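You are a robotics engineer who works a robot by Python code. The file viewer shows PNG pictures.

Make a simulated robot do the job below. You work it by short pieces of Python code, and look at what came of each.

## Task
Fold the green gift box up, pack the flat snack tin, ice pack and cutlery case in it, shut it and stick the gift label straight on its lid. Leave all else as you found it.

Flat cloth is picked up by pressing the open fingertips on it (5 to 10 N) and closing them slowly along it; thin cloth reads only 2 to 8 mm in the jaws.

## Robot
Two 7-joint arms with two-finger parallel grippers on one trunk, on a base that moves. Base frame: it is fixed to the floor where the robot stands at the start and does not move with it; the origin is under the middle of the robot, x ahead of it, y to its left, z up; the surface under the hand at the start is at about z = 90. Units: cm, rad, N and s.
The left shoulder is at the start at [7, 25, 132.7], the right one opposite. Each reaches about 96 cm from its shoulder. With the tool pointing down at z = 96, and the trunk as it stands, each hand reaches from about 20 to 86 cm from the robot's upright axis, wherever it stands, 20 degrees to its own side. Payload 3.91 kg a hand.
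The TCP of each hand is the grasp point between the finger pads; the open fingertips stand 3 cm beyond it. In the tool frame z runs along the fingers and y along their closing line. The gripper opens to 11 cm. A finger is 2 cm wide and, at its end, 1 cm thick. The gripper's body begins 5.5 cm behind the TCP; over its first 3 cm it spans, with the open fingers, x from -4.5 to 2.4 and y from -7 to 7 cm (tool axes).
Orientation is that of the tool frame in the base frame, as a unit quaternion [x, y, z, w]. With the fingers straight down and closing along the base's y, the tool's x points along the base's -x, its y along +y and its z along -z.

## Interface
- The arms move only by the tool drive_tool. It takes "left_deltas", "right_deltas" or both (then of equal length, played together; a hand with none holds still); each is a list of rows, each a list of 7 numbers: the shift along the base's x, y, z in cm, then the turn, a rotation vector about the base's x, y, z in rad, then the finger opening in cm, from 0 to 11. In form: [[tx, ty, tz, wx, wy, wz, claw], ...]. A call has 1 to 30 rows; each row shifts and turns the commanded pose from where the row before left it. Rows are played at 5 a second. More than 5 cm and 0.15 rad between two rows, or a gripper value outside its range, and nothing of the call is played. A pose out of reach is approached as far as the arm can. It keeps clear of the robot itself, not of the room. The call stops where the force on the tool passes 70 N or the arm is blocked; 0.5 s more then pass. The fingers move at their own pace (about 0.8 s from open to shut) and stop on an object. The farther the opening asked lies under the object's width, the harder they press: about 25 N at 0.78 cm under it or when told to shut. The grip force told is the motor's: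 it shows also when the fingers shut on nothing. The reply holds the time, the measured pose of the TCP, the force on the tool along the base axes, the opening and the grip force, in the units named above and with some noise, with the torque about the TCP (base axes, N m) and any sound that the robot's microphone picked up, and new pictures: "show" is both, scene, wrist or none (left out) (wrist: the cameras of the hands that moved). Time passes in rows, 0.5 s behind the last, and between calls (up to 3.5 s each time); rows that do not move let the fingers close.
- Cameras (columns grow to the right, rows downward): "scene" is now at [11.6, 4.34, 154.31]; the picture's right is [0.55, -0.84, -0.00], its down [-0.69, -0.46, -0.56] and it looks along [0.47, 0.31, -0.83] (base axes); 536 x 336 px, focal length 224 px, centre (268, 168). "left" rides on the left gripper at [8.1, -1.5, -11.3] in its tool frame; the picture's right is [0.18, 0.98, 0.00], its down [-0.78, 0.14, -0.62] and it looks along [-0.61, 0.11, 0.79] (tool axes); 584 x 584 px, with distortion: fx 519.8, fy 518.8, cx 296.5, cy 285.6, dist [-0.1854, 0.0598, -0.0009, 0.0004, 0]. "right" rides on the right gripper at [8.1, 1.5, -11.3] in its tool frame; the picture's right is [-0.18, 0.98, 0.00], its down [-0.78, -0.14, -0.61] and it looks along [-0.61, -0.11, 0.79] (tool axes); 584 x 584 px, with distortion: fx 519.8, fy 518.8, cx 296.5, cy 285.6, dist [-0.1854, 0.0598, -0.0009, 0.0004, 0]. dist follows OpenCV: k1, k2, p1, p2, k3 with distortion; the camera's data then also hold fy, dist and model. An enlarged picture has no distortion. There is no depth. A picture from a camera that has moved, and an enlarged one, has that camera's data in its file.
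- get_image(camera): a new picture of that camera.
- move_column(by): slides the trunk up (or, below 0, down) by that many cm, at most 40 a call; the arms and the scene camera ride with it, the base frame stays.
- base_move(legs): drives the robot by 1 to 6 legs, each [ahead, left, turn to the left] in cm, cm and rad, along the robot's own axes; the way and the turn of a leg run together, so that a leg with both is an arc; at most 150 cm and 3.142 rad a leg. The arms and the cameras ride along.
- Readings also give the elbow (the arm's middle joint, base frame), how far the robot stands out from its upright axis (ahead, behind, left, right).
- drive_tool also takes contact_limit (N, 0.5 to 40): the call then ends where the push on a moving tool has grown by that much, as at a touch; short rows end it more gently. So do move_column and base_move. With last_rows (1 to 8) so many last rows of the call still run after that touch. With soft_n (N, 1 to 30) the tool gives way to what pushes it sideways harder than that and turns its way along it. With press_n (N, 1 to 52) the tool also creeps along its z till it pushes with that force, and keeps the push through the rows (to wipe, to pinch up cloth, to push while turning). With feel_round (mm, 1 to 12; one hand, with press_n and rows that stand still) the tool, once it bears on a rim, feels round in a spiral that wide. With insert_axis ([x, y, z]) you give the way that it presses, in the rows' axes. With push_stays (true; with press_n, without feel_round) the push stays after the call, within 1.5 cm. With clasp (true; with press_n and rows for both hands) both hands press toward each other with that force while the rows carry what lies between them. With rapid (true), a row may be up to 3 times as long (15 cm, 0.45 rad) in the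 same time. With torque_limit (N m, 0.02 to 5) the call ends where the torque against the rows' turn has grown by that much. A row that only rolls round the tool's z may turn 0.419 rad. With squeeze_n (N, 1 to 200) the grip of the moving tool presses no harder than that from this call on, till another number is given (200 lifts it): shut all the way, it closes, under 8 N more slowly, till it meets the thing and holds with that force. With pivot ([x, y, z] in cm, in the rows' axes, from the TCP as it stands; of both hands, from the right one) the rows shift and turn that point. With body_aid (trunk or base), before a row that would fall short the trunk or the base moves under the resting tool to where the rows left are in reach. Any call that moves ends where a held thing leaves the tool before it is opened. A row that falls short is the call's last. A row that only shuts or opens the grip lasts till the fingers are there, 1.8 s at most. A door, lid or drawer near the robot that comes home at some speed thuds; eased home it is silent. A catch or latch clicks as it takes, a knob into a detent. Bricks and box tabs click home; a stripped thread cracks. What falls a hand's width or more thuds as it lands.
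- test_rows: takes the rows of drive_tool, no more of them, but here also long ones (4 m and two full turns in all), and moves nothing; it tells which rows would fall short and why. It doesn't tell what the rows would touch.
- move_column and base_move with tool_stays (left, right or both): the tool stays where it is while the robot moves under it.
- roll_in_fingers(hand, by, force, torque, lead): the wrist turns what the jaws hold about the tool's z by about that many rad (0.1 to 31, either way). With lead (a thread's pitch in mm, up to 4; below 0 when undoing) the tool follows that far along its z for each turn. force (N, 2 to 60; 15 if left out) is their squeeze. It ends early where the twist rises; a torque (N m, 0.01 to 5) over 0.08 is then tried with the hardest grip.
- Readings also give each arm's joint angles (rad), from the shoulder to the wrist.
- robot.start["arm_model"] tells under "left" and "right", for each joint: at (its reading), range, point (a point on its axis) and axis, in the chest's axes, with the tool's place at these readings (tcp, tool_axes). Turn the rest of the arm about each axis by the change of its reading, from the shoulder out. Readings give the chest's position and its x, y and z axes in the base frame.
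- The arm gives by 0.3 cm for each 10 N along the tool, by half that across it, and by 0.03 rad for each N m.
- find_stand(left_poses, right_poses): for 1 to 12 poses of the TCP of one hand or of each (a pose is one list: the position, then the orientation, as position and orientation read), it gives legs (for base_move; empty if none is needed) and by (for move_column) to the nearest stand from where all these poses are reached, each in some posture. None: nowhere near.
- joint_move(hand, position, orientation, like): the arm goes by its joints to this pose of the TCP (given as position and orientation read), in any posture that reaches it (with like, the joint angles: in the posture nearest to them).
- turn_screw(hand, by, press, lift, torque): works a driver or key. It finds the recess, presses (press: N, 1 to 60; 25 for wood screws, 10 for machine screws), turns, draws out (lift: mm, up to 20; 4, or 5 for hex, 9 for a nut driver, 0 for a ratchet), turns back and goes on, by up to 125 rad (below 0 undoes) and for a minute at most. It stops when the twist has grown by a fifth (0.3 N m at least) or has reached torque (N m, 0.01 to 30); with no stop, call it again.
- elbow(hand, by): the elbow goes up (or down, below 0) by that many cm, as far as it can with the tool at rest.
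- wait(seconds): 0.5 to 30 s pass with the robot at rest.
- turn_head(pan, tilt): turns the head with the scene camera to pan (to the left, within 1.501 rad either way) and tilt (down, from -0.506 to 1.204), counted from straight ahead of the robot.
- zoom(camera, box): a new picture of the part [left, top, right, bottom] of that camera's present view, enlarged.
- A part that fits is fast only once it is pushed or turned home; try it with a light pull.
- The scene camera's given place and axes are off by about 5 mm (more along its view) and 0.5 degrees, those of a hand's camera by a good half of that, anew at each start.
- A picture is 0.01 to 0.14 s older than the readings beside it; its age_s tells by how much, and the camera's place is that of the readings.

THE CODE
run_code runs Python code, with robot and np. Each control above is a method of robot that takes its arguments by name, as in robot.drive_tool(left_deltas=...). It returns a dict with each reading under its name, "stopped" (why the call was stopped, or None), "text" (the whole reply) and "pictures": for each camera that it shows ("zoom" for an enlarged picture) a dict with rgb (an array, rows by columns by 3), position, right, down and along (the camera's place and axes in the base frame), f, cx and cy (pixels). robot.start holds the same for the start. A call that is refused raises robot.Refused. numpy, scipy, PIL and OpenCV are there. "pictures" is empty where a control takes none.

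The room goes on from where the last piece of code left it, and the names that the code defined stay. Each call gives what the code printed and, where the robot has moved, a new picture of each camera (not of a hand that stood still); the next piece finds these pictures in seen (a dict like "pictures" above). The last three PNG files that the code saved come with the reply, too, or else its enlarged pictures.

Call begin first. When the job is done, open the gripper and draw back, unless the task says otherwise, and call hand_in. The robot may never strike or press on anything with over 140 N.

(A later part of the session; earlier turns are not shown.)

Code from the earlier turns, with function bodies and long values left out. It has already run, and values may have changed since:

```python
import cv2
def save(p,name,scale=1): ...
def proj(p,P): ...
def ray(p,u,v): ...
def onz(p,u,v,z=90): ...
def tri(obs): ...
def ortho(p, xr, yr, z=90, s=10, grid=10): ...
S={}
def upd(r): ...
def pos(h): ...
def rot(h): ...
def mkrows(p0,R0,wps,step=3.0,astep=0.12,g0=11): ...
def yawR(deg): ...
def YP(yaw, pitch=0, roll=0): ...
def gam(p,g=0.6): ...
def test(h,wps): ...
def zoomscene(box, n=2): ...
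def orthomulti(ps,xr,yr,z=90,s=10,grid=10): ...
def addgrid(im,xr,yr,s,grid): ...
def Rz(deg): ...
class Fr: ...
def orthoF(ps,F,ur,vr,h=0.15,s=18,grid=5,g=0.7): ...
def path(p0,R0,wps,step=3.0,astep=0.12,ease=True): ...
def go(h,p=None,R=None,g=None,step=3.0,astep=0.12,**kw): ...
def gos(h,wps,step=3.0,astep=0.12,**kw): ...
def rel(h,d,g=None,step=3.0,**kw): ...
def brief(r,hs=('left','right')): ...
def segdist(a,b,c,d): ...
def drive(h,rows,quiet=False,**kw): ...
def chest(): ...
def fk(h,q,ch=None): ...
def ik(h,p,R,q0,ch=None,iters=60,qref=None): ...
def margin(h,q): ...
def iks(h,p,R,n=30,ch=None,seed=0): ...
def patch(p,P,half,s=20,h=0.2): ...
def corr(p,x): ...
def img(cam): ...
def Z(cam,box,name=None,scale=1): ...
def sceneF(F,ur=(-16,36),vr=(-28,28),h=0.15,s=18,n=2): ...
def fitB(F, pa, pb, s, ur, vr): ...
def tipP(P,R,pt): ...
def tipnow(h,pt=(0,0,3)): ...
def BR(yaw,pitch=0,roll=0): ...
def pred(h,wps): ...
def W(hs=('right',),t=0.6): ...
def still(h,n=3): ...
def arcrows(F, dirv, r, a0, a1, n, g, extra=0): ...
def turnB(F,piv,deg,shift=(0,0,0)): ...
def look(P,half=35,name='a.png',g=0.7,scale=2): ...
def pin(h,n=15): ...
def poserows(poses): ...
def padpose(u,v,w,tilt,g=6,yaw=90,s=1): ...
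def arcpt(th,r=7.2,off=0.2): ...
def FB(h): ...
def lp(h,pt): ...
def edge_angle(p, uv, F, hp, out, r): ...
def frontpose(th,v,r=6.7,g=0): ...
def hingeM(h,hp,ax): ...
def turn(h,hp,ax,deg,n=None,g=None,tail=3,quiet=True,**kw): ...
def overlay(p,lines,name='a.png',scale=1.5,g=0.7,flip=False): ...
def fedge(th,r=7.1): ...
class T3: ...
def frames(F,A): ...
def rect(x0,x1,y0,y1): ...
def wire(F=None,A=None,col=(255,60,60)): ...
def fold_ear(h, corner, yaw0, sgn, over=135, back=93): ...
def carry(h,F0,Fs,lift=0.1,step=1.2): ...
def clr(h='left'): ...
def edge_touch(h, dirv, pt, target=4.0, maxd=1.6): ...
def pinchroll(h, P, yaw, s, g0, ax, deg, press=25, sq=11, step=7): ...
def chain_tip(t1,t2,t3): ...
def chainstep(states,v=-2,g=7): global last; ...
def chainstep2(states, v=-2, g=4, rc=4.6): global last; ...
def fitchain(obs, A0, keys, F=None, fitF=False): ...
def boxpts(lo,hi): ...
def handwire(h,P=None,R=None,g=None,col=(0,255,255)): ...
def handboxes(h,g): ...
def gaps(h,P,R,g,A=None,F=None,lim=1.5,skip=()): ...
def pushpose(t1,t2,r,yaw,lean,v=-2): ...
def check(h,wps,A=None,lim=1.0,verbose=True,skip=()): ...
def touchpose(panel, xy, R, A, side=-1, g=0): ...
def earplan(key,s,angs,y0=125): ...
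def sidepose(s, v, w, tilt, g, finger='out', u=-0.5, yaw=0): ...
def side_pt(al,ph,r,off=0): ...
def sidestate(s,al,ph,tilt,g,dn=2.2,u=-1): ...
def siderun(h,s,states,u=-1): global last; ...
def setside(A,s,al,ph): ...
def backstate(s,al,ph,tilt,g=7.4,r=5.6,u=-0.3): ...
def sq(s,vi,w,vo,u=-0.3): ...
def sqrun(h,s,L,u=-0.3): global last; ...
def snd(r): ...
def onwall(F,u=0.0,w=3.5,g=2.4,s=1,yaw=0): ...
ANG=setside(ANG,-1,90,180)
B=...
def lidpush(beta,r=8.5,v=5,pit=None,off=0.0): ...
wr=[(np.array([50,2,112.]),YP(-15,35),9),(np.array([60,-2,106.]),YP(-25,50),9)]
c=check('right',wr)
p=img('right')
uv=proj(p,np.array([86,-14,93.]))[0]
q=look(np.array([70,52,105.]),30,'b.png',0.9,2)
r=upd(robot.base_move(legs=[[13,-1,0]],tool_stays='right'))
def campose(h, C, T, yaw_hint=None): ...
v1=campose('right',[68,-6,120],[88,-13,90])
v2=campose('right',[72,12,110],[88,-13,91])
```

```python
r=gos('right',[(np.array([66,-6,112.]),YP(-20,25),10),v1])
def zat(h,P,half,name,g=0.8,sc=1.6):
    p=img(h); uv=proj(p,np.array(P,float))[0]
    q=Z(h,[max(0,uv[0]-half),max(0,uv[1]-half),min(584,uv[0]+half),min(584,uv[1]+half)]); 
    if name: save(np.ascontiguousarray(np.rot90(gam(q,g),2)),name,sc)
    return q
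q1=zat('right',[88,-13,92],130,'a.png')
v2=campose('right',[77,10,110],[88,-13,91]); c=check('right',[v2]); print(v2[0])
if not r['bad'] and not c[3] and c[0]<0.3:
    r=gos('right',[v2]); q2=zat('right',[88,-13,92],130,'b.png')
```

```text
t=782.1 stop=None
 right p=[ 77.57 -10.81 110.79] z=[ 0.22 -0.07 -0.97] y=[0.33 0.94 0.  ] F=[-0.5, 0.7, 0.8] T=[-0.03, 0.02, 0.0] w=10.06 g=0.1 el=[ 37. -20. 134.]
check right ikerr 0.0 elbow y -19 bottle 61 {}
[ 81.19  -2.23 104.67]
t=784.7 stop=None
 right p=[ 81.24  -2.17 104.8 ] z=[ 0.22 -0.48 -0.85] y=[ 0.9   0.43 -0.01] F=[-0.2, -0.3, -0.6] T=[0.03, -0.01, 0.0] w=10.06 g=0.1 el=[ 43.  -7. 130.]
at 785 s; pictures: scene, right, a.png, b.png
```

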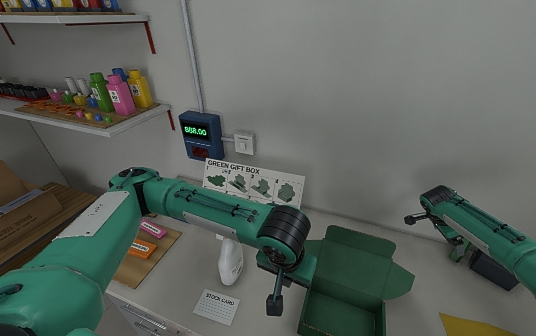

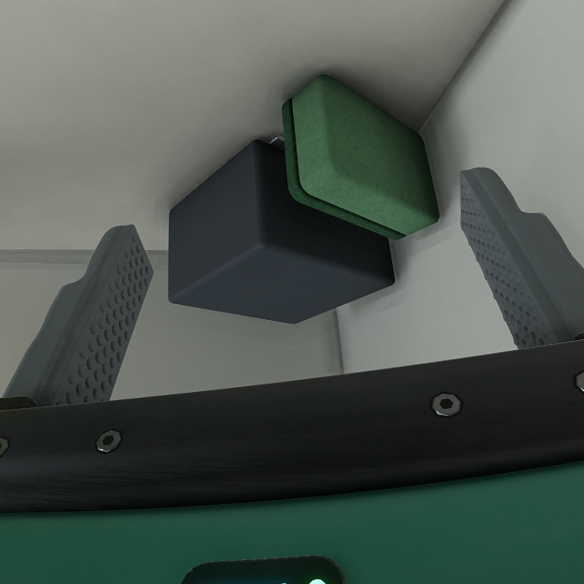

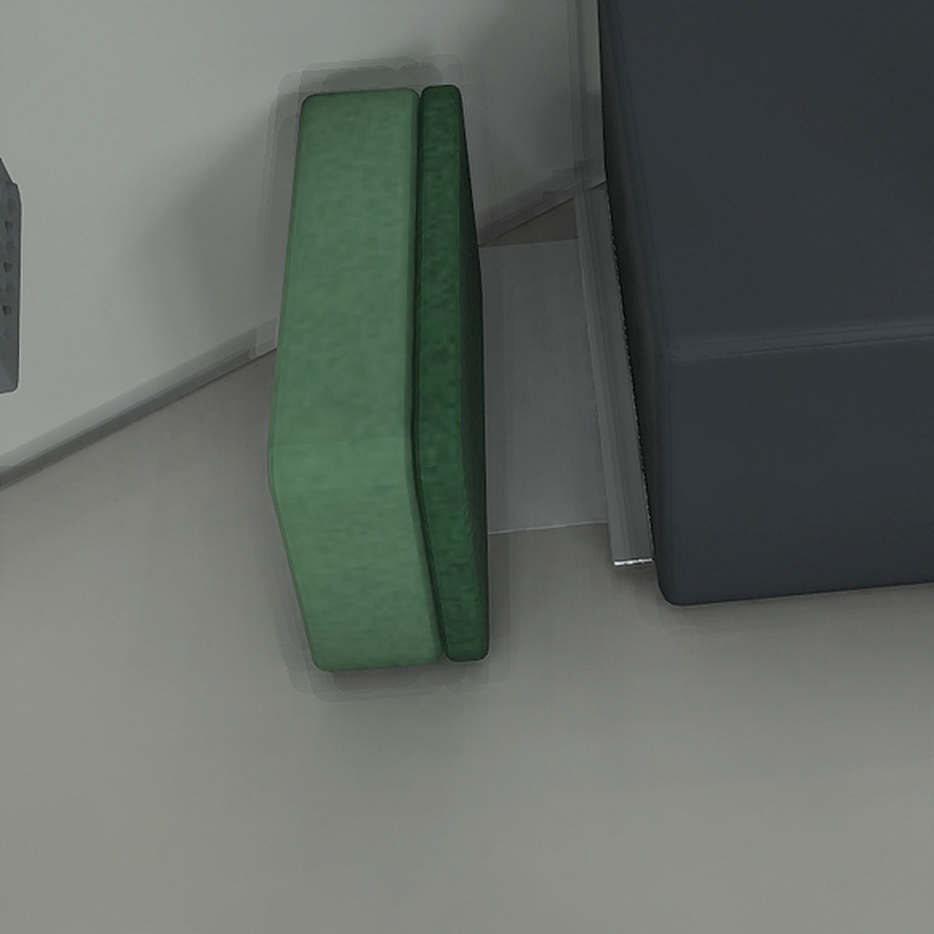

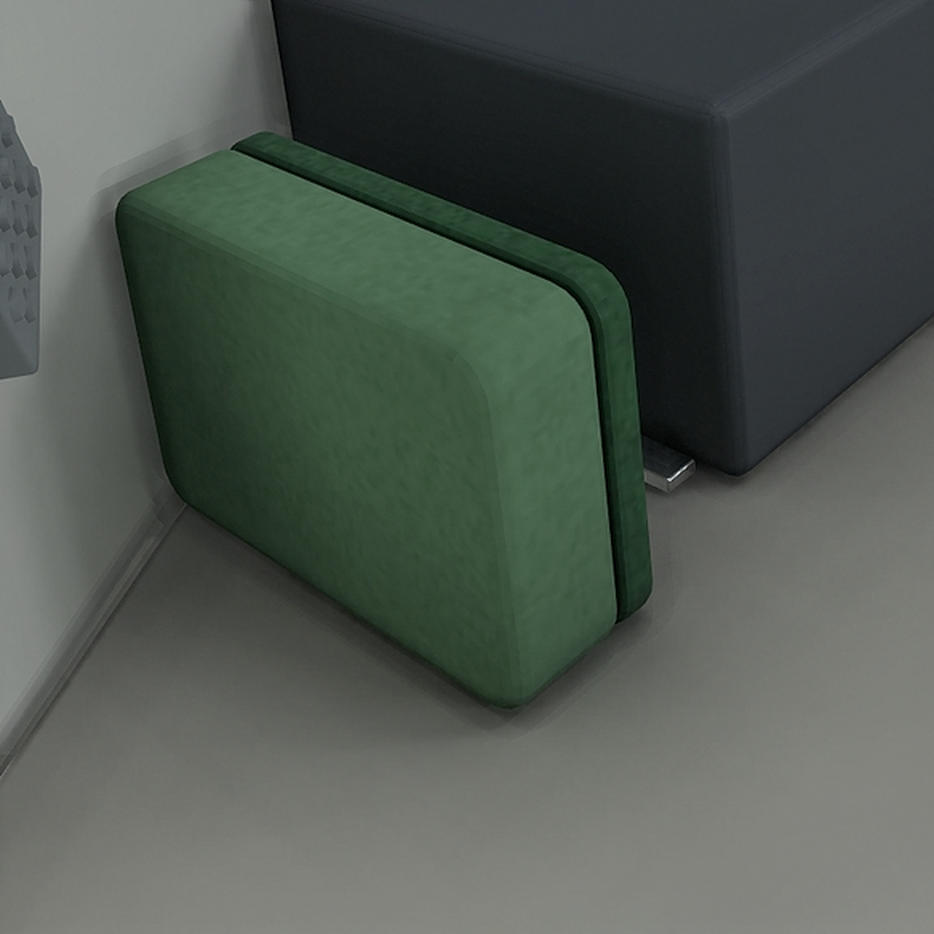

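```python
def un(q,x,y,sc=1.6):
    n=q['rgb'].shape; return (q,n[1]-1-x/sc,n[0]-1-y/sc)
for nm,a,b in [('block bottom corner',(672,604),(738,474)),('block top corner',(672,352),(720,108)),('bar end left',(614,563),(668,481)),('bar end right',(651,561),(693,461)),('sponge top back',(305,97),(120,200)),('sponge dark top back',(458,88),(275,135))]:
    print(nm,tri([un(q1,*a),un(q2,*b)]))
for nm,a in [('sheet near@bar',(608,521)),('sheet near@sponge',(489,533)),('sheet far@bar',(577,239)),('sheet far@sponge',(482,247)),('bar near',(614,566)),('bar far',(577,197)),('sponge fr',(487,655)),('sponge fl',(316,665)),('wall',(0,488)),('wall2',(270,355)),('wall3',(570,200))]:
    print(nm,onz(*un(q1,*a),90.05))
im=np.rot90(q1['rgb'],2).astype(float); im=np.clip((im-50)*3.2,0,255).astype(np.uint8); save(np.ascontiguousarray(im),'a.png',1.6)
```

```text
block bottom corner (array([ 83.9 , -14.95,  90.43]), array([0.02, 0.02]))
block top corner (array([ 83.84, -15.04,  97.64]), array([0.05, 0.05]))
bar end left (array([ 85.08, -14.41,  90.56]), array([0.07, 0.07]))
bar end right (array([ 84.77, -15.03,  90.56]), array([0.06, 0.06]))
sponge top back (array([ 93.91, -12.64,  96.47]), array([0.06, 0.06]))
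sponge dark top back (array([ 92.35, -15.31,  96.54]), array([0.13, 0.13]))
sheet near@bar [ 86.32 -14.94  90.05]
sheet near@sponge [ 87.28 -12.8   90.05]
sheet far@bar [ 93.19 -18.06  90.05]
sheet far@sponge [ 94.12 -16.07  90.05]
bar near [ 85.39 -14.54  90.05]
bar far [ 94.36 -18.71  90.05]
sponge fr [ 84.99 -11.61  90.05]
sponge fl [86.42 -8.79 90.05]
wall [93.36 -4.7  90.05]
wall2 [ 93.71 -10.71  90.05]
wall3 [ 94.36 -18.52  90.05]
at 785 s; pictures: a.png
```

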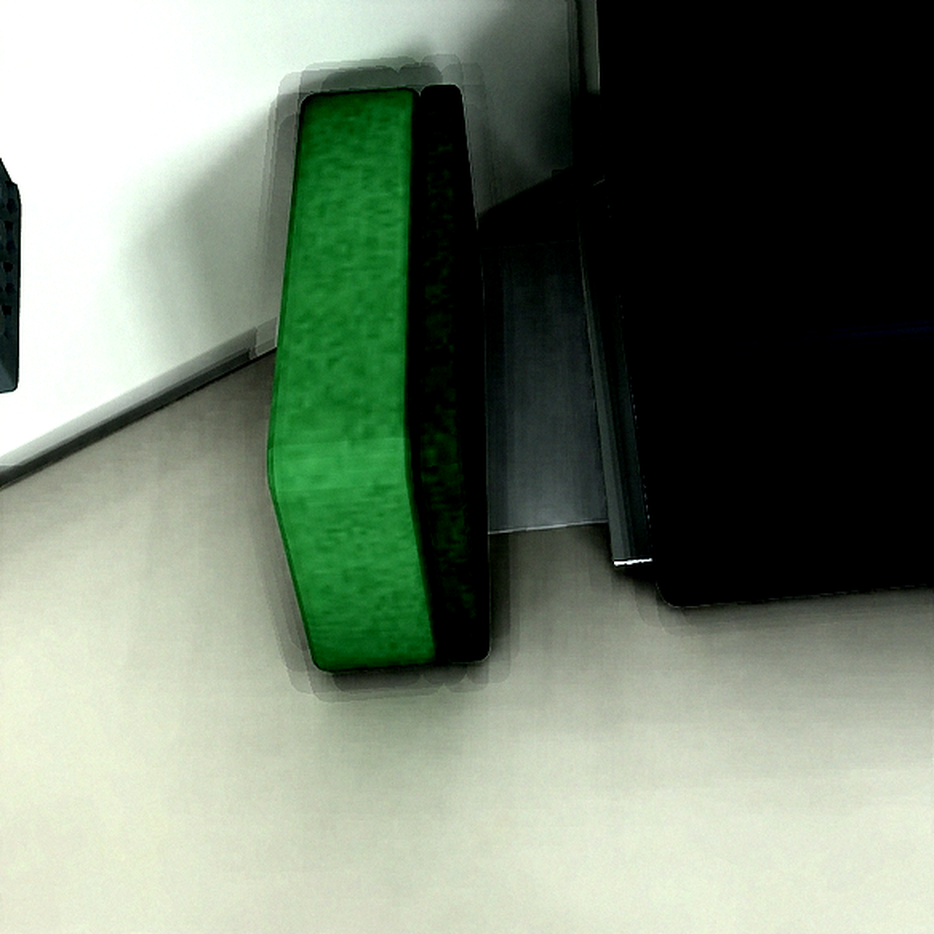

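```python
wr=[(np.array([74,-4,112.]),YP(-30,20),3),(np.array([50,0,116.]),YP(-5,10),3)]
c=check('right',wr); gos('right',wr,quiet=True)
r=upd(robot.base_move(legs=[[-10,2,0]])); print(S['robot x, y, heading'],pos('left'),pos('right'),S['right_elbow'])
wr=[(np.array([27,12,118.]),YP(5,0),3)]; c=check('right',wr); test('right',wr)
if c[1]>-29 and c[0]<0.3: gos('right',wr)
print(S['left_elbow'],S['right_elbow'],S['stands out'])
```

```text
check right ikerr 0.0 elbow y -30 bottle 62 {}
[-12.22, 29.05, 0.073] [ 27.77  41.12 117.89] [ 40.09   1.19 115.89] [16.12, -29.55, 137.1]
check right ikerr 0.0 elbow y -28 bottle 55 {}
every row is in reach
t=791.9 stop=None
 right p=[ 26.96  12.02 117.96] z=[-0.  0. -1.] y=[-0.09  1.    0.  ] F=[0.6, -0.7, 0.0] T=[0.01, 0.0, 0.03] w=3.05 g=0.0 el=[ 22. -25. 136.]
[24.51, 77.81, 131.95] [22.38, -24.97, 135.94] [47.9, 29.0, 52.8, 63.9]
at 792 s; pictures: scene, right, left
```

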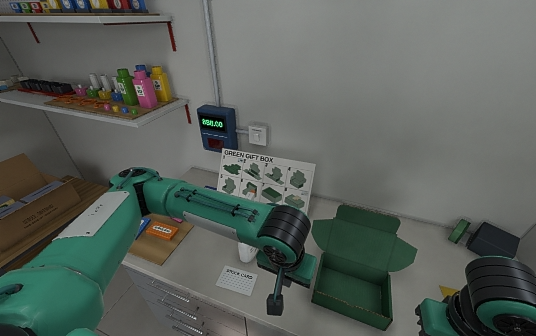

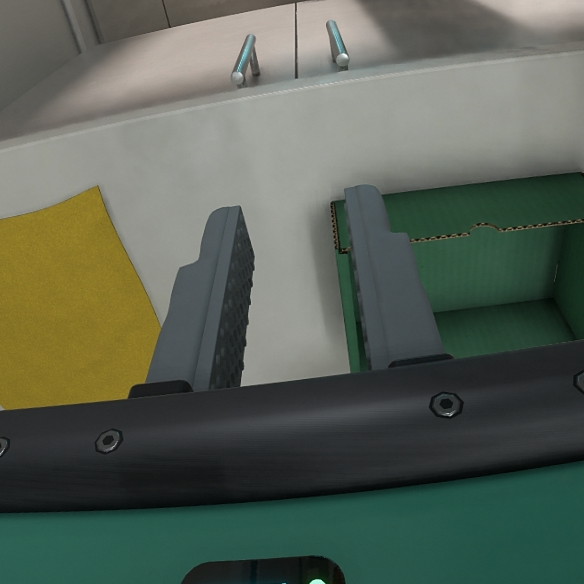

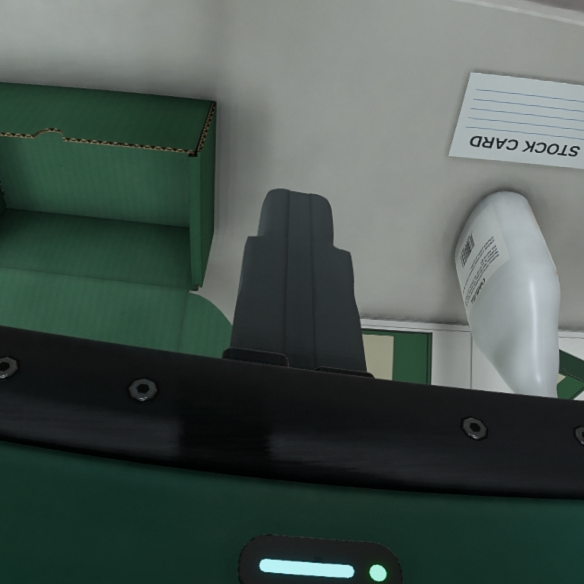

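```python
HOME=list(S['robot x, y, heading'])
r=upd(robot.base_move(legs=[[0,60,0]])); print(r['stopped'],S['robot x, y, heading'],pos('left'),pos('right'),S['left_elbow'])
r=upd(robot.turn_head(pan=0.3,tilt=0.85))
wl=[(np.array([27,104,112.]),YP(0,3),10)]
check('left',wl); test('left',wl); gos('left',wl)
save(np.ascontiguousarray(np.rot90(gam(img('left'),0.8),2)),'a.png',1.5)
```

```text
None [-16.44, 88.82, 0.077] [ 23.34 100.46 118.03] [ 22.66  71.25 117.93] [19.85, 137.36, 132.08]
check left ikerr 0.0 elbow y 140 bottle 45 {}
every row is in reach
t=798.1 stop=None
 left p=[ 26.99 104.26 111.9 ] z=[ 0.05  0.   -1.  ] y=[-0.  1.  0.] F=[0.8, -0.1, 0.0] T=[0.0, -0.02, 0.01] w=9.99 g=0.0 el=[ 17. 140. 130.]
at 798 s; pictures: scene, right, left, a.png
```

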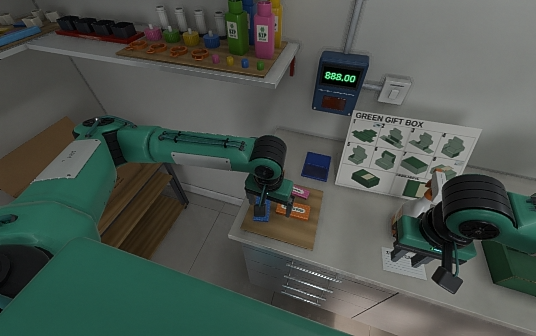

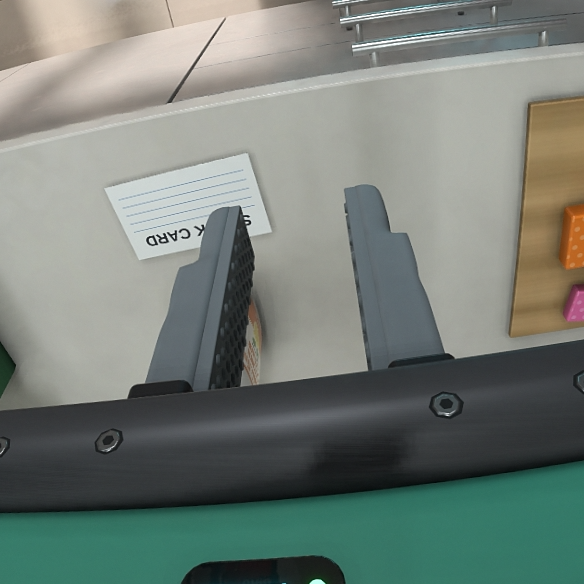

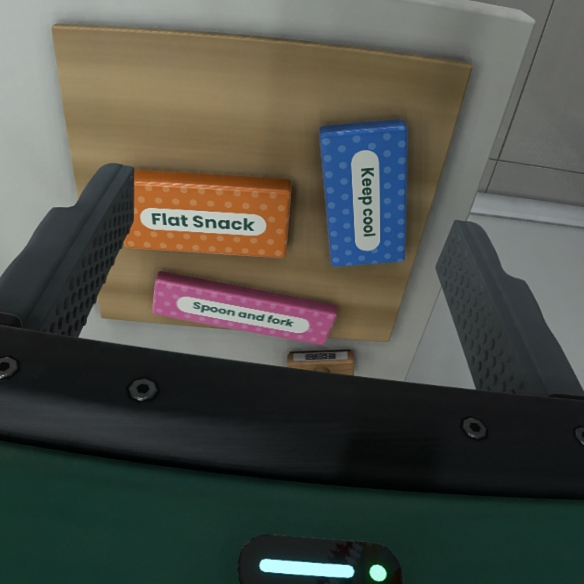

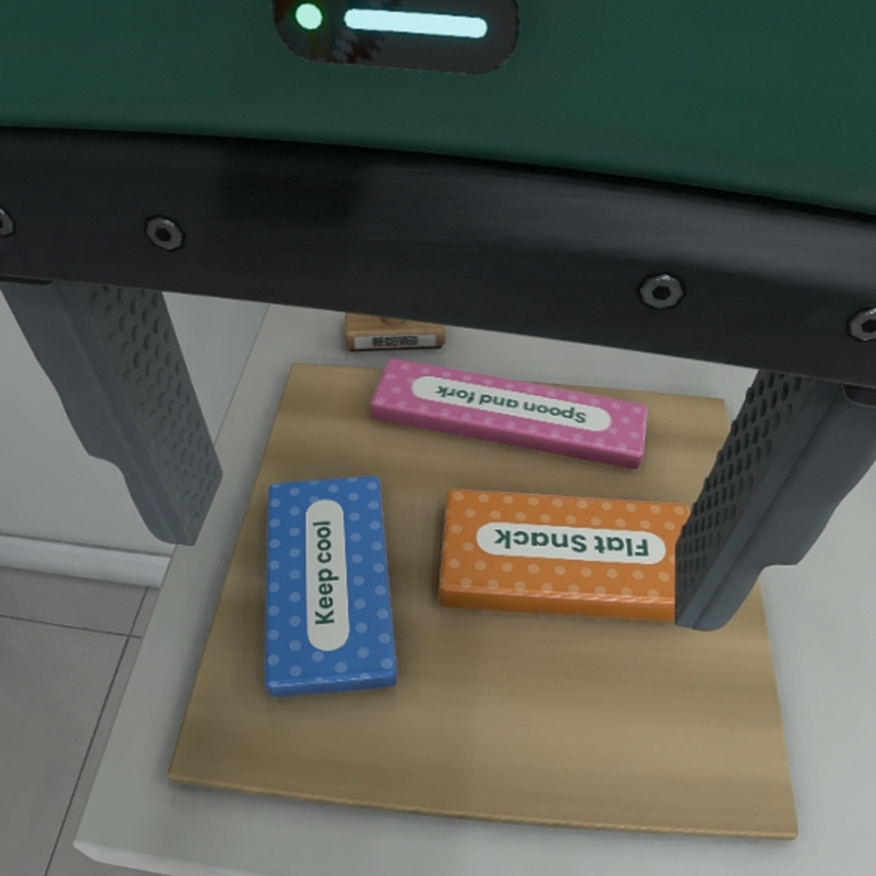

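```python
views=[]
for P,R in [([27,101,113],YP(0,3)),([31,109,114],YP(0,-4)),([40,114,113],YP(-70,5))]:
    r=gos('left',[(np.array(P,float),R,11)],quiet=True); drive('left',still('left',2),quiet=True)
    views.append(img('left')); print(S['left_elbow'],r['bad'])
save(np.hstack([np.rot90(v['rgb'],2) for v in views]),'a.png')
```

```text
[19.31, 137.39, 129.97] False
[15.18, 142.14, 132.21] False
[14.57, 143.72, 133.53] False
at 805 s; pictures: scene, left, a.png
```

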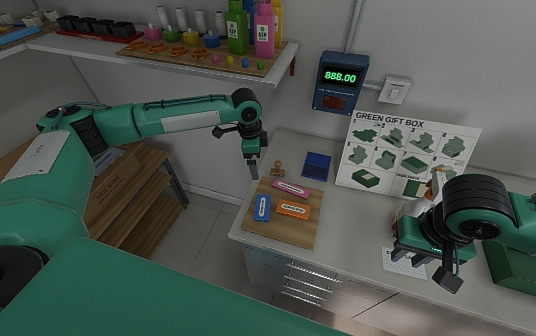

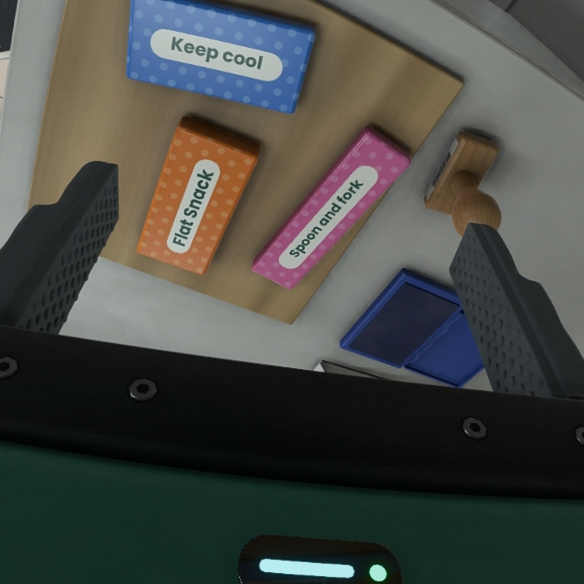

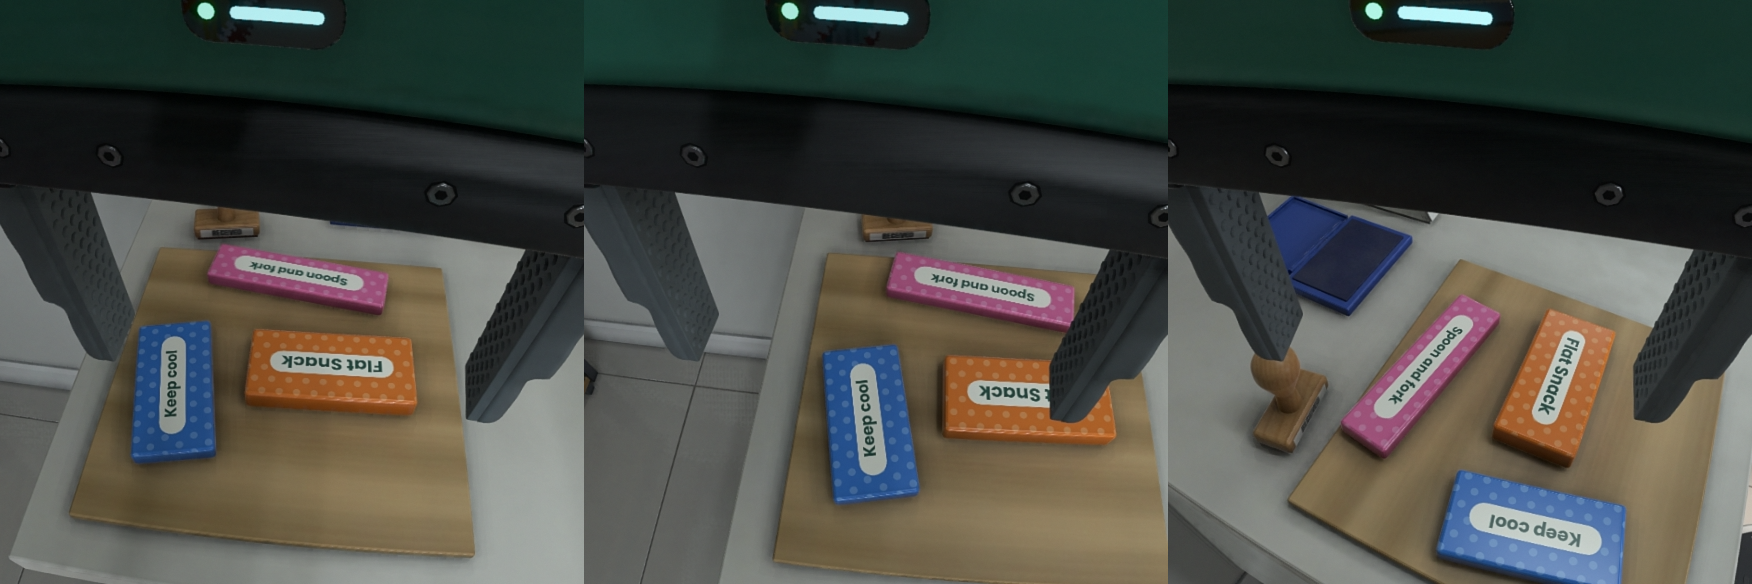

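```python
from scipy.optimize import least_squares
def seg(p,kind):
    hsv=cv2.cvtColor(p['rgb'],cv2.COLOR_RGB2HSV).astype(int); H,Sa,V=hsv[...,0],hsv[...,1],hsv[...,2]
    m={'tin':(H>=5)&(H<=16)&(Sa>150)&(V>50),'ice':(H>=100)&(H<=116)&(Sa>110)&(V>60),'case':(H>=150)&(H<=175)&(Sa>80)&(V>50)}[kind].astype(np.uint8)
    m=cv2.morphologyEx(m,cv2.MORPH_CLOSE,np.ones((5,5),np.uint8))
    return m
def cub(x):
    cx,cy,yaw,L,Wd,z0,z1=x; c,s=np.cos(yaw),np.sin(yaw)
    return np.array([[cx+a*L/2*c-b*Wd/2*s,cy+a*L/2*s+b*Wd/2*c,z] for z in(z0,z1) for a,b in((1,1),(1,-1),(-1,-1),(-1,1))])
def contour(p,kind,near):
    m=seg(p,kind); cs,_=cv2.findContours(m,cv2.RETR_EXTERNAL,cv2.CHAIN_APPROX_NONE); uv=proj(p,near)[0]
    c=min([c for c in cs if cv2.contourArea(c)>500],key=lambda c:np.linalg.norm(c[:,0].mean(0)-uv))[:,0].astype(float)
    return c
def norm_uv(p,c):
    d=np.array([ray(p,u,v) for u,v in c]); return np.stack([d@p['right']/(d@p['along']),d@p['down']/(d@p['along'])],1)
def fitcub(kind,x0,vs,fix=None):
    data=[(p,norm_uv(p,contour(p,kind,[x0[0],x0[1],x0[6]])[::3])) for p in vs]
    def res(x):
        out=[]
        for p,n in data:
            d=cub(x)-p['position']; q=np.stack([d@p['right'],d@p['down']],1)/(d@p['along'])[:,None]
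            hull=q[cv2.convexHull(q.astype(np.float32),returnPoints=False)[:,0]]; e=np.roll(hull,-1,0)-hull; nn=np.stack([e[:,1],-e[:,0]],1); nn/=np.linalg.norm(nn,axis=1)[:,None]
            if ((hull.mean(0)-hull)*nn).sum(1).mean()>0: nn=-nn
            out.append((((n[:,None]-hull[None])*nn[None]).sum(2).max(1))*p['f']+0.5)
        out.append([(x[5]-x0[5])*(fix or 0)])
        return np.concatenate(out)
    s=least_squares(res,x0,loss='cauchy',f_scale=1.0); print(kind,np.round(s.x[:2],2),'yaw %.1f'%np.degrees(s.x[2]),np.round(s.x[3:],2),'med',np.median(np.abs(s.fun)).round(2)); return s.x
G={}
G['tin']=fitcub('tin',[41,101,np.radians(93),13,6.5,90.4,92.4],views)
G['ice']=fitcub('ice',[38,114,np.radians(-3),11,6,90.4,91.9],views)
G['case']=fitcub('case',[50,104,np.radians(85),15,4,90.4,91.9],views)
def cubw(x,col=(255,0,0)):
    c=cub(x); return [(c[[0,1,2,3,0]],col),(c[[4,5,6,7,4]],col)]+[(c[[i,i+4]],col) for i in range(4)]
L=sum([cubw(x) for x in G.values()],[])
save(np.hstack([overlay(v,L,None,1.3,flip=True) for v in (views[0],views[2])]),'a.png')
```

```text
tin [39.43 99.69] yaw 96.1 [11.76  5.7  90.8  92.41] med 1.12
ice [ 36.01 110.56] yaw 16.8 [10.96 -5.46 92.24 92.39] med 0.6
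case [ 48.46 103.39] yaw 86.8 [14.57  3.78 90.86 92.05] med 0.6
at 805 s; pictures: a.png
```

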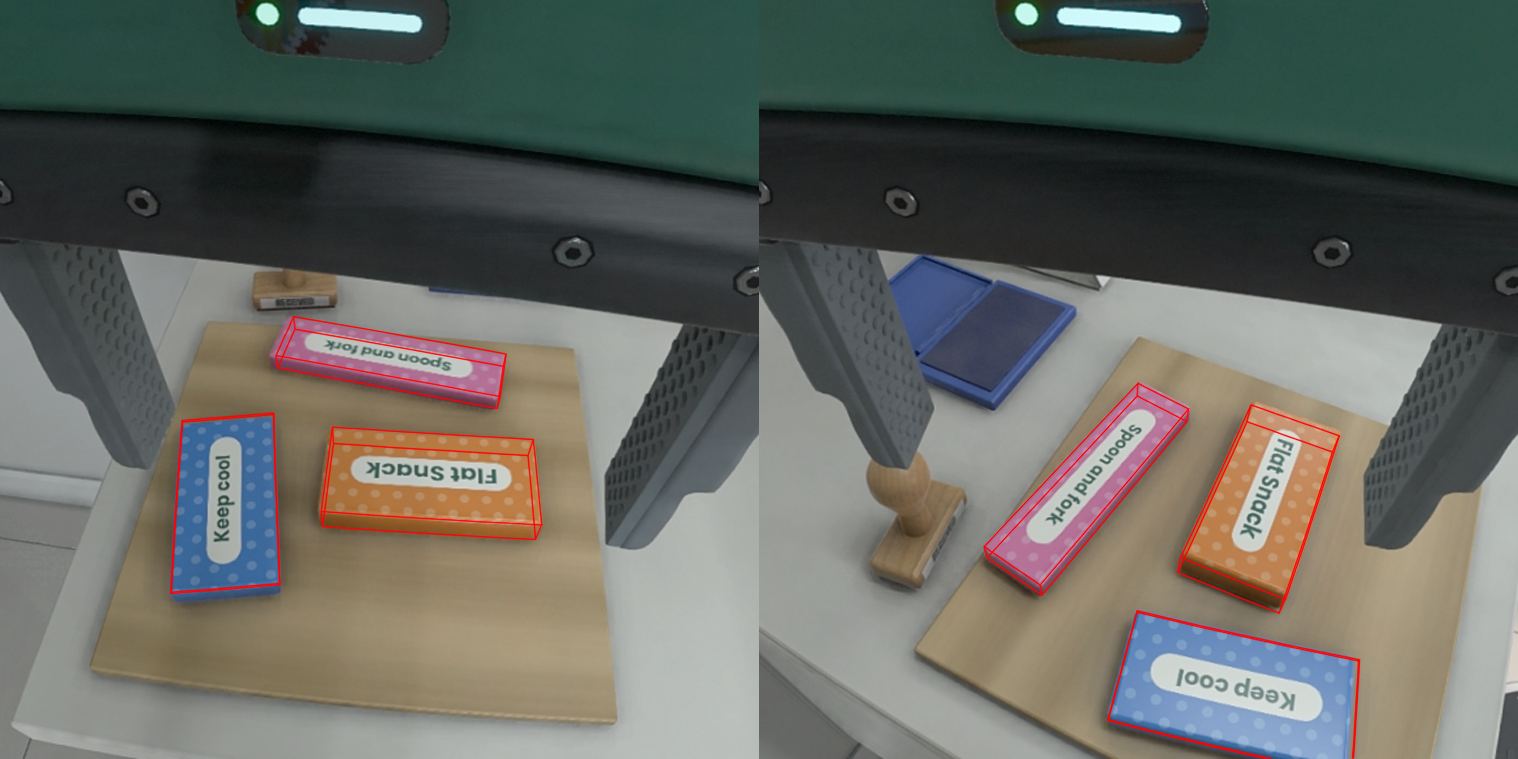

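```python
def pick(x,yaw,ztip,g):
    R=YP(yaw); P=np.array([x[0],x[1],ztip+3])
    r=gos('left',[(P+[0,0,7],R,g)],quiet=True)
    if r['bad']: return r
    r=go('left',P+[0,0,2],R,g,quiet=True)
    r=go('left',P,R,g,step=0.4,contact_limit=5)
    return r
x=G['tin']; r=pick(x,np.degrees(x[2])-180,90.95,8.2)
save(np.ascontiguousarray(np.rot90(gam(img('left'),0.8),2)),'a.png',1.2)
```

```text
t=810.6 stop=None
 left p=[39.61 99.63 93.82] z=[-0.  0. -1.] y=[0.99 0.11 0.  ] F=[0.4, -0.4, 0.2] T=[-0.01, 0.01, 0.0] w=8.17 g=0.0 el=[ 21. 130. 124.]
at 811 s; pictures: scene, left, a.png
```

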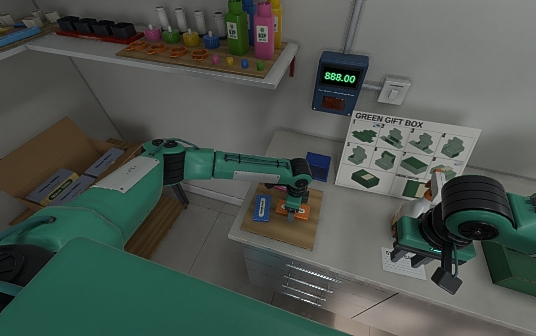

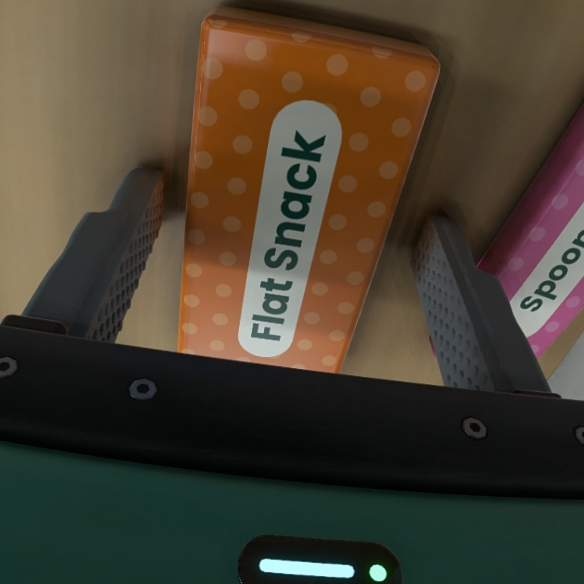

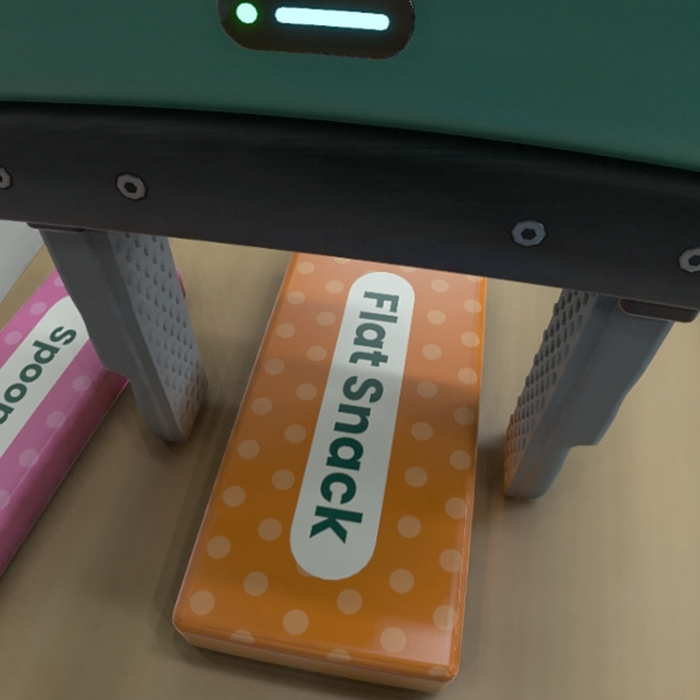

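```python
def grab_lift():
    r=drive('left',[[0]*7]*5,squeeze_n=18); z0=pos('left')[2]
    r=rel('left',[0,0,2],step=0.7,quiet=True); r=rel('left',[0,0,12],quiet=True)
    r=upd(robot.wait(seconds=0.6)); print('held',S['left_grip_width'],S['left_mean force'] if 'left_mean force' in S else '',S['left_wrist_torque'])
    return z0
z0=grab_lift()
r=gos('left',[(np.array([23,101,114.]),YP(-86),0)])
r=upd(robot.turn_head(pan=1.2,tilt=0.75))
p=img('scene'); save(gam(p,0.7),'a.png',2)
```

```text
t=812.6 stop=None
 left p=[39.62 99.67 93.86] z=[-0. -0. -1.] y=[ 0.99  0.11 -0.  ] F=[0.1, 0.6, 0.1] T=[-0.04, -0.02, 0.0] w=5.71 g=17.3 el=[ 21. 130. 124.]
held 5.71 [-0.39, -0.02, -0.9] [0.0, -0.01, -0.02]
t=817.7 stop=None
 left p=[ 23.18 101.31 114.07] z=[-0.01  0.   -1.  ] y=[ 1.    0.07 -0.01] F=[-0.1, 0.0, -1.5] T=[-0.02, 0.04, -0.02] w=5.71 g=17.3 el=[ 19. 138. 131.]
at 819 s; pictures: scene, left, a.png
```

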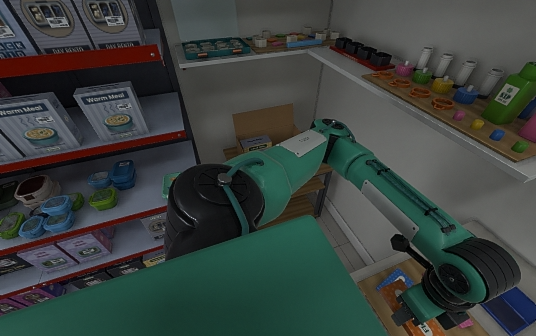

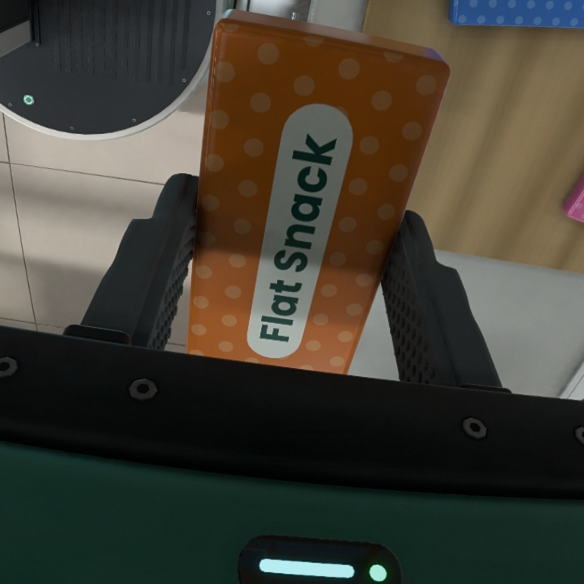

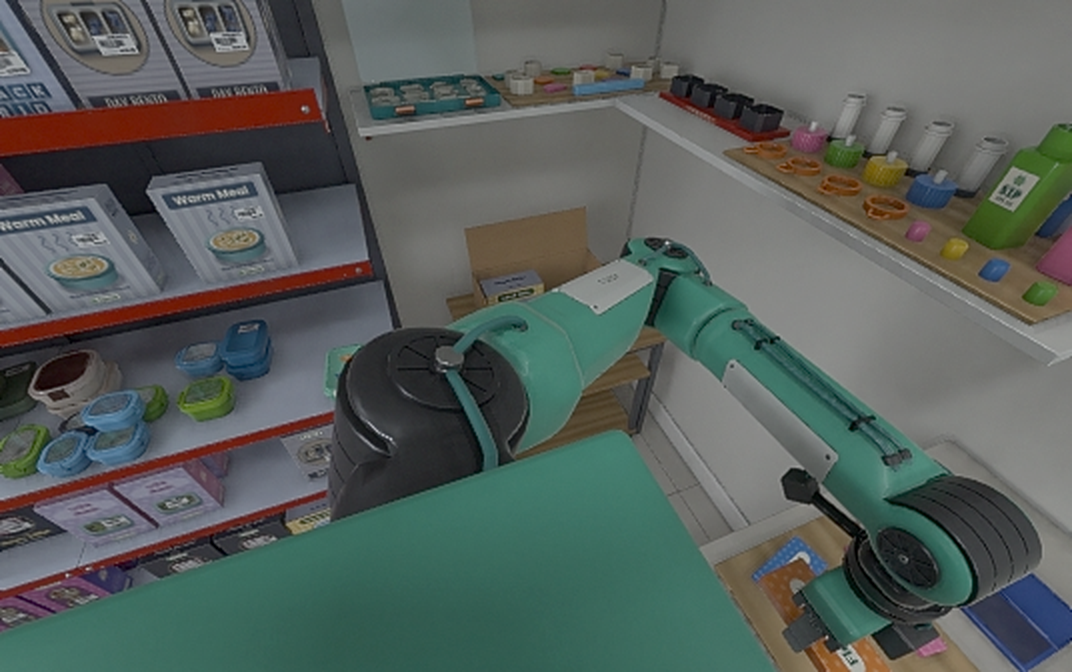

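```python
def base_to(x,y,th=None,**kw):
    X,Y,T=S['robot x, y, heading']; th=T if th is None else th; d=np.array([x-X,y-Y]); c,s=np.cos(T),np.sin(T)
    r=upd(robot.base_move(legs=[[float(c*d[0]+s*d[1]),float(-s*d[0]+c*d[1]),float(th-T)]],**kw)); print('base',r['stopped'],S['robot x, y, heading']); return r
upd(robot.turn_head(pan=-0.05,tilt=0.9))
r=base_to(-12.5,31)
overlay(look(B.w([0,0,8]),65,None),wire(),'z2.png',2); print(pos('left'),S['right_elbow'])
```

```text
base None [-12.52, 29.08, 0.069]
[ 26.8   41.79 114.06] [21.7, -25.14, 135.8]
at 825 s; pictures: scene, right, left, z2.png
```

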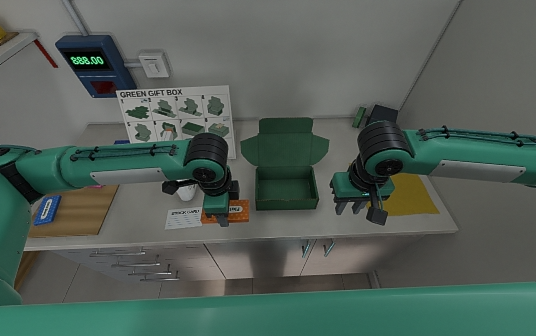

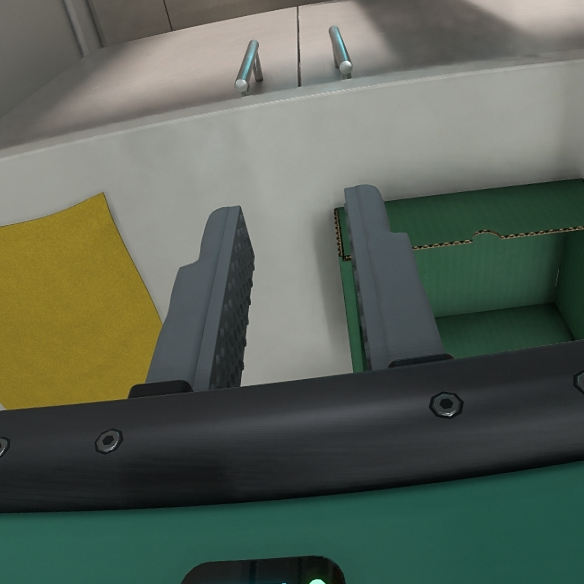

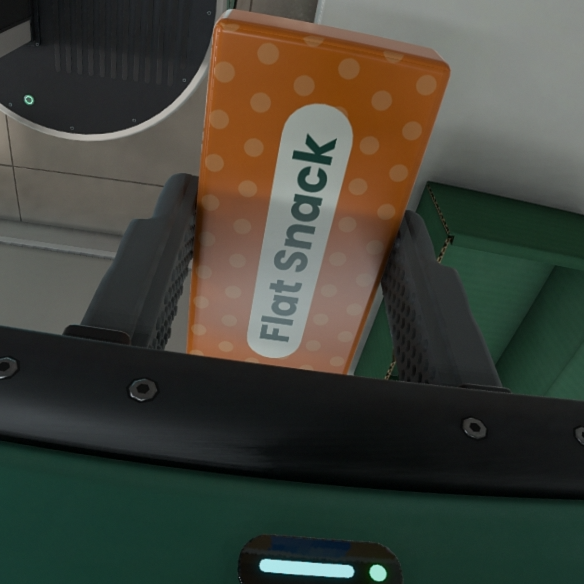

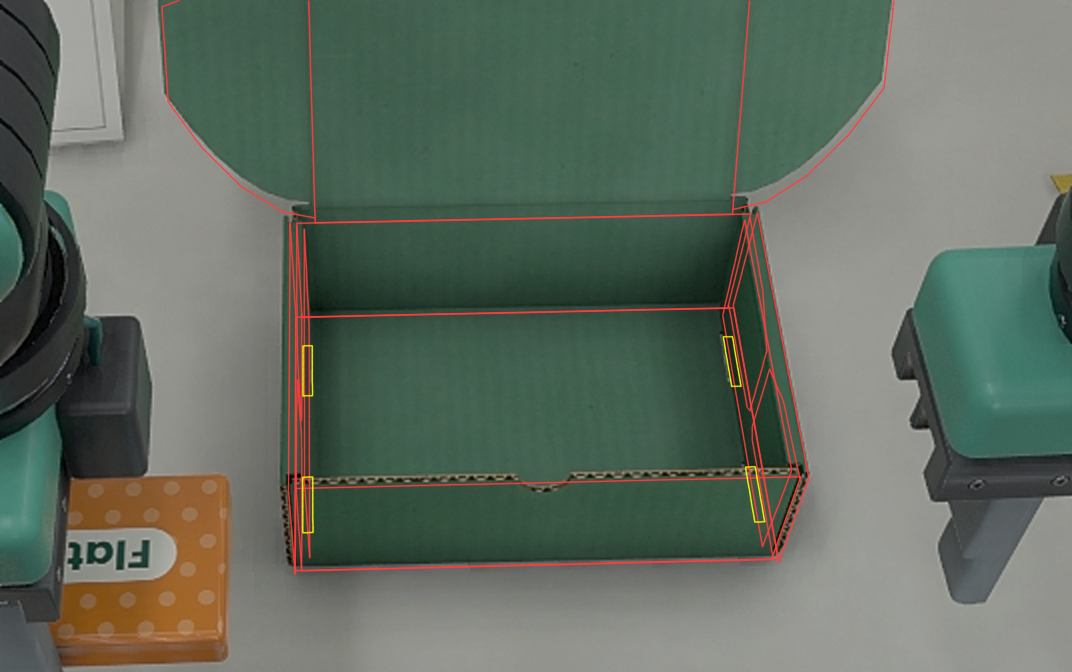

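```python
B=turnB(B,[0,0,0],0,[0.2,0.1,0])
def place(u,v,wtip,opn):
    R=BR(-90)
    wl=[(B.w([-8,v+6,19]),R,0),(B.w([u-1,v,15]),R,0),(B.w([u,v,wtip+3+1.2]),R,0)]
    c=check('left',[(a,b,S['left_grip_width']) for a,b,_ in wl])
    if c[2]<11 or c[0]>0.3 or any(x<0.2 for x in c[3].values()): print('not safe'); return
    r=gos('left',wl[:2],quiet=True); r=gos('left',wl[2:],step=1.5,quiet=True); print(lp('left',(0,0,3)),FB('left'))
    if r['bad']: return
    r=rel('left',[0,0,-2.2],step=0.12,contact_limit=3,quiet=True); print(r['stopped'],lp('left',(0,0,3)),FB('left'))
    return r
r=place(0.4,0,0.6,7.2)
save(np.ascontiguousarray(np.rot90(gam(img('left'),0.7),2)),'a.png',1.2)
```

```text
check left ikerr 0.0 elbow y 57 bottle 18 {}
[0.35 0.03 1.85] [-0.31 -0.18  0.  ]
t=833.7 stop=stopped in row 15 (left hand): the force on the tool changed by as much as was asked; the commanded pose now lies on the row's line, as far along as the tool got
 left p=[46.7  25.23 93.46] z=[ 0. -0. -1.] y=[ 1.    0.06 -0.  ] F=[-0.3, -0.2, -0.9] T=[-0.01, 0.02, 0.02] w=5.71 g=17.0 el=[ 27.  56. 122.]
stopped in row 15 (left hand): the force on the tool changed by as much as was asked; the commanded pose now lies on the row's line, as far along as the tool got [0.51 0.08 0.46] [-0.31 -0.18 -0.9 ]
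at 834 s; pictures: scene, left, a.png
```

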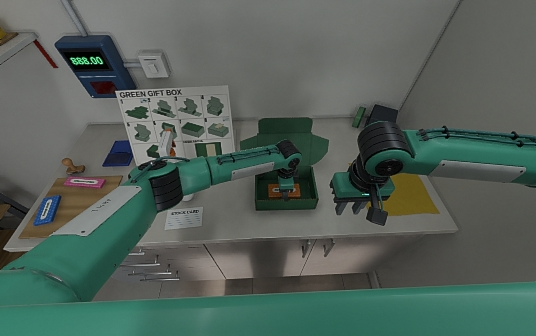

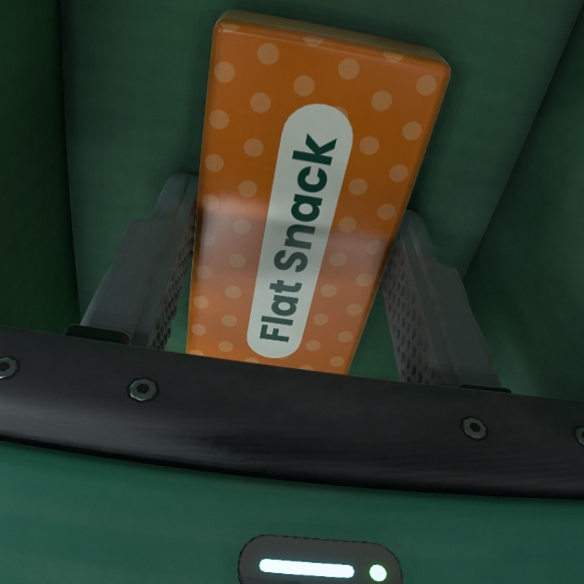

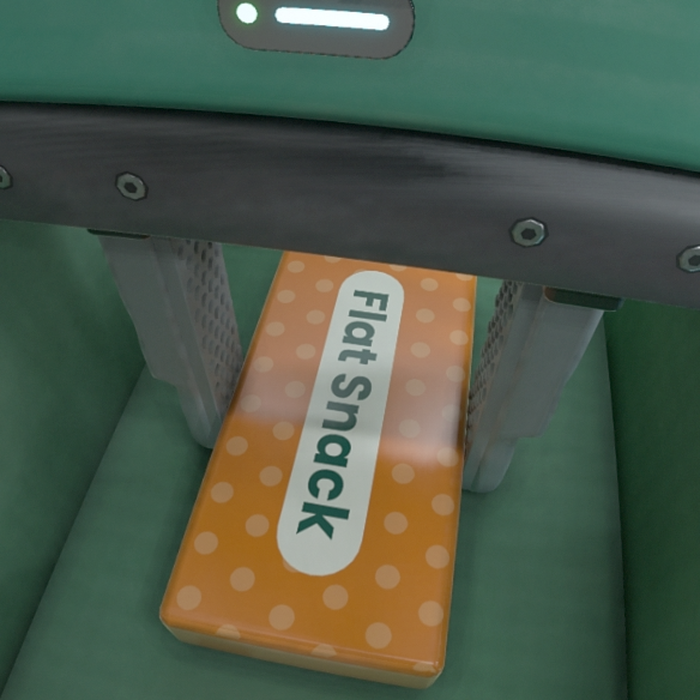

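```python
def release_out(opn):
    drive('left',[[0]*6+[opn]]*3,squeeze_n=200,quiet=True)
    p=B.l(pos('left'))
    gos('left',[(B.w([p[0],p[1],13]),BR(-90),opn),(B.w([-6,p[1]+3,19]),BR(-90),opn),(np.array([27,42,115.]),YP(-45),opn)],quiet=True)
release_out(7.0)
look(B.w([0,0,4]),45,'b.png')
r=base_to(-16.4,88)
gos('left',[(np.array([27,106,110.]),YP(12,0),9)],quiet=True); drive('left',still('left',2),quiet=True)
v=img('left'); overlay(v,cubw([36.2,110.6,np.radians(16.8),11,5.5,90.7,92.2])+cubw(G['case']),'a.png',1.4,flip=True);
```

```text
base None [-16.63, 86.69, 0.076]
at 845 s; pictures: scene, right, left, b.png, a.png
```

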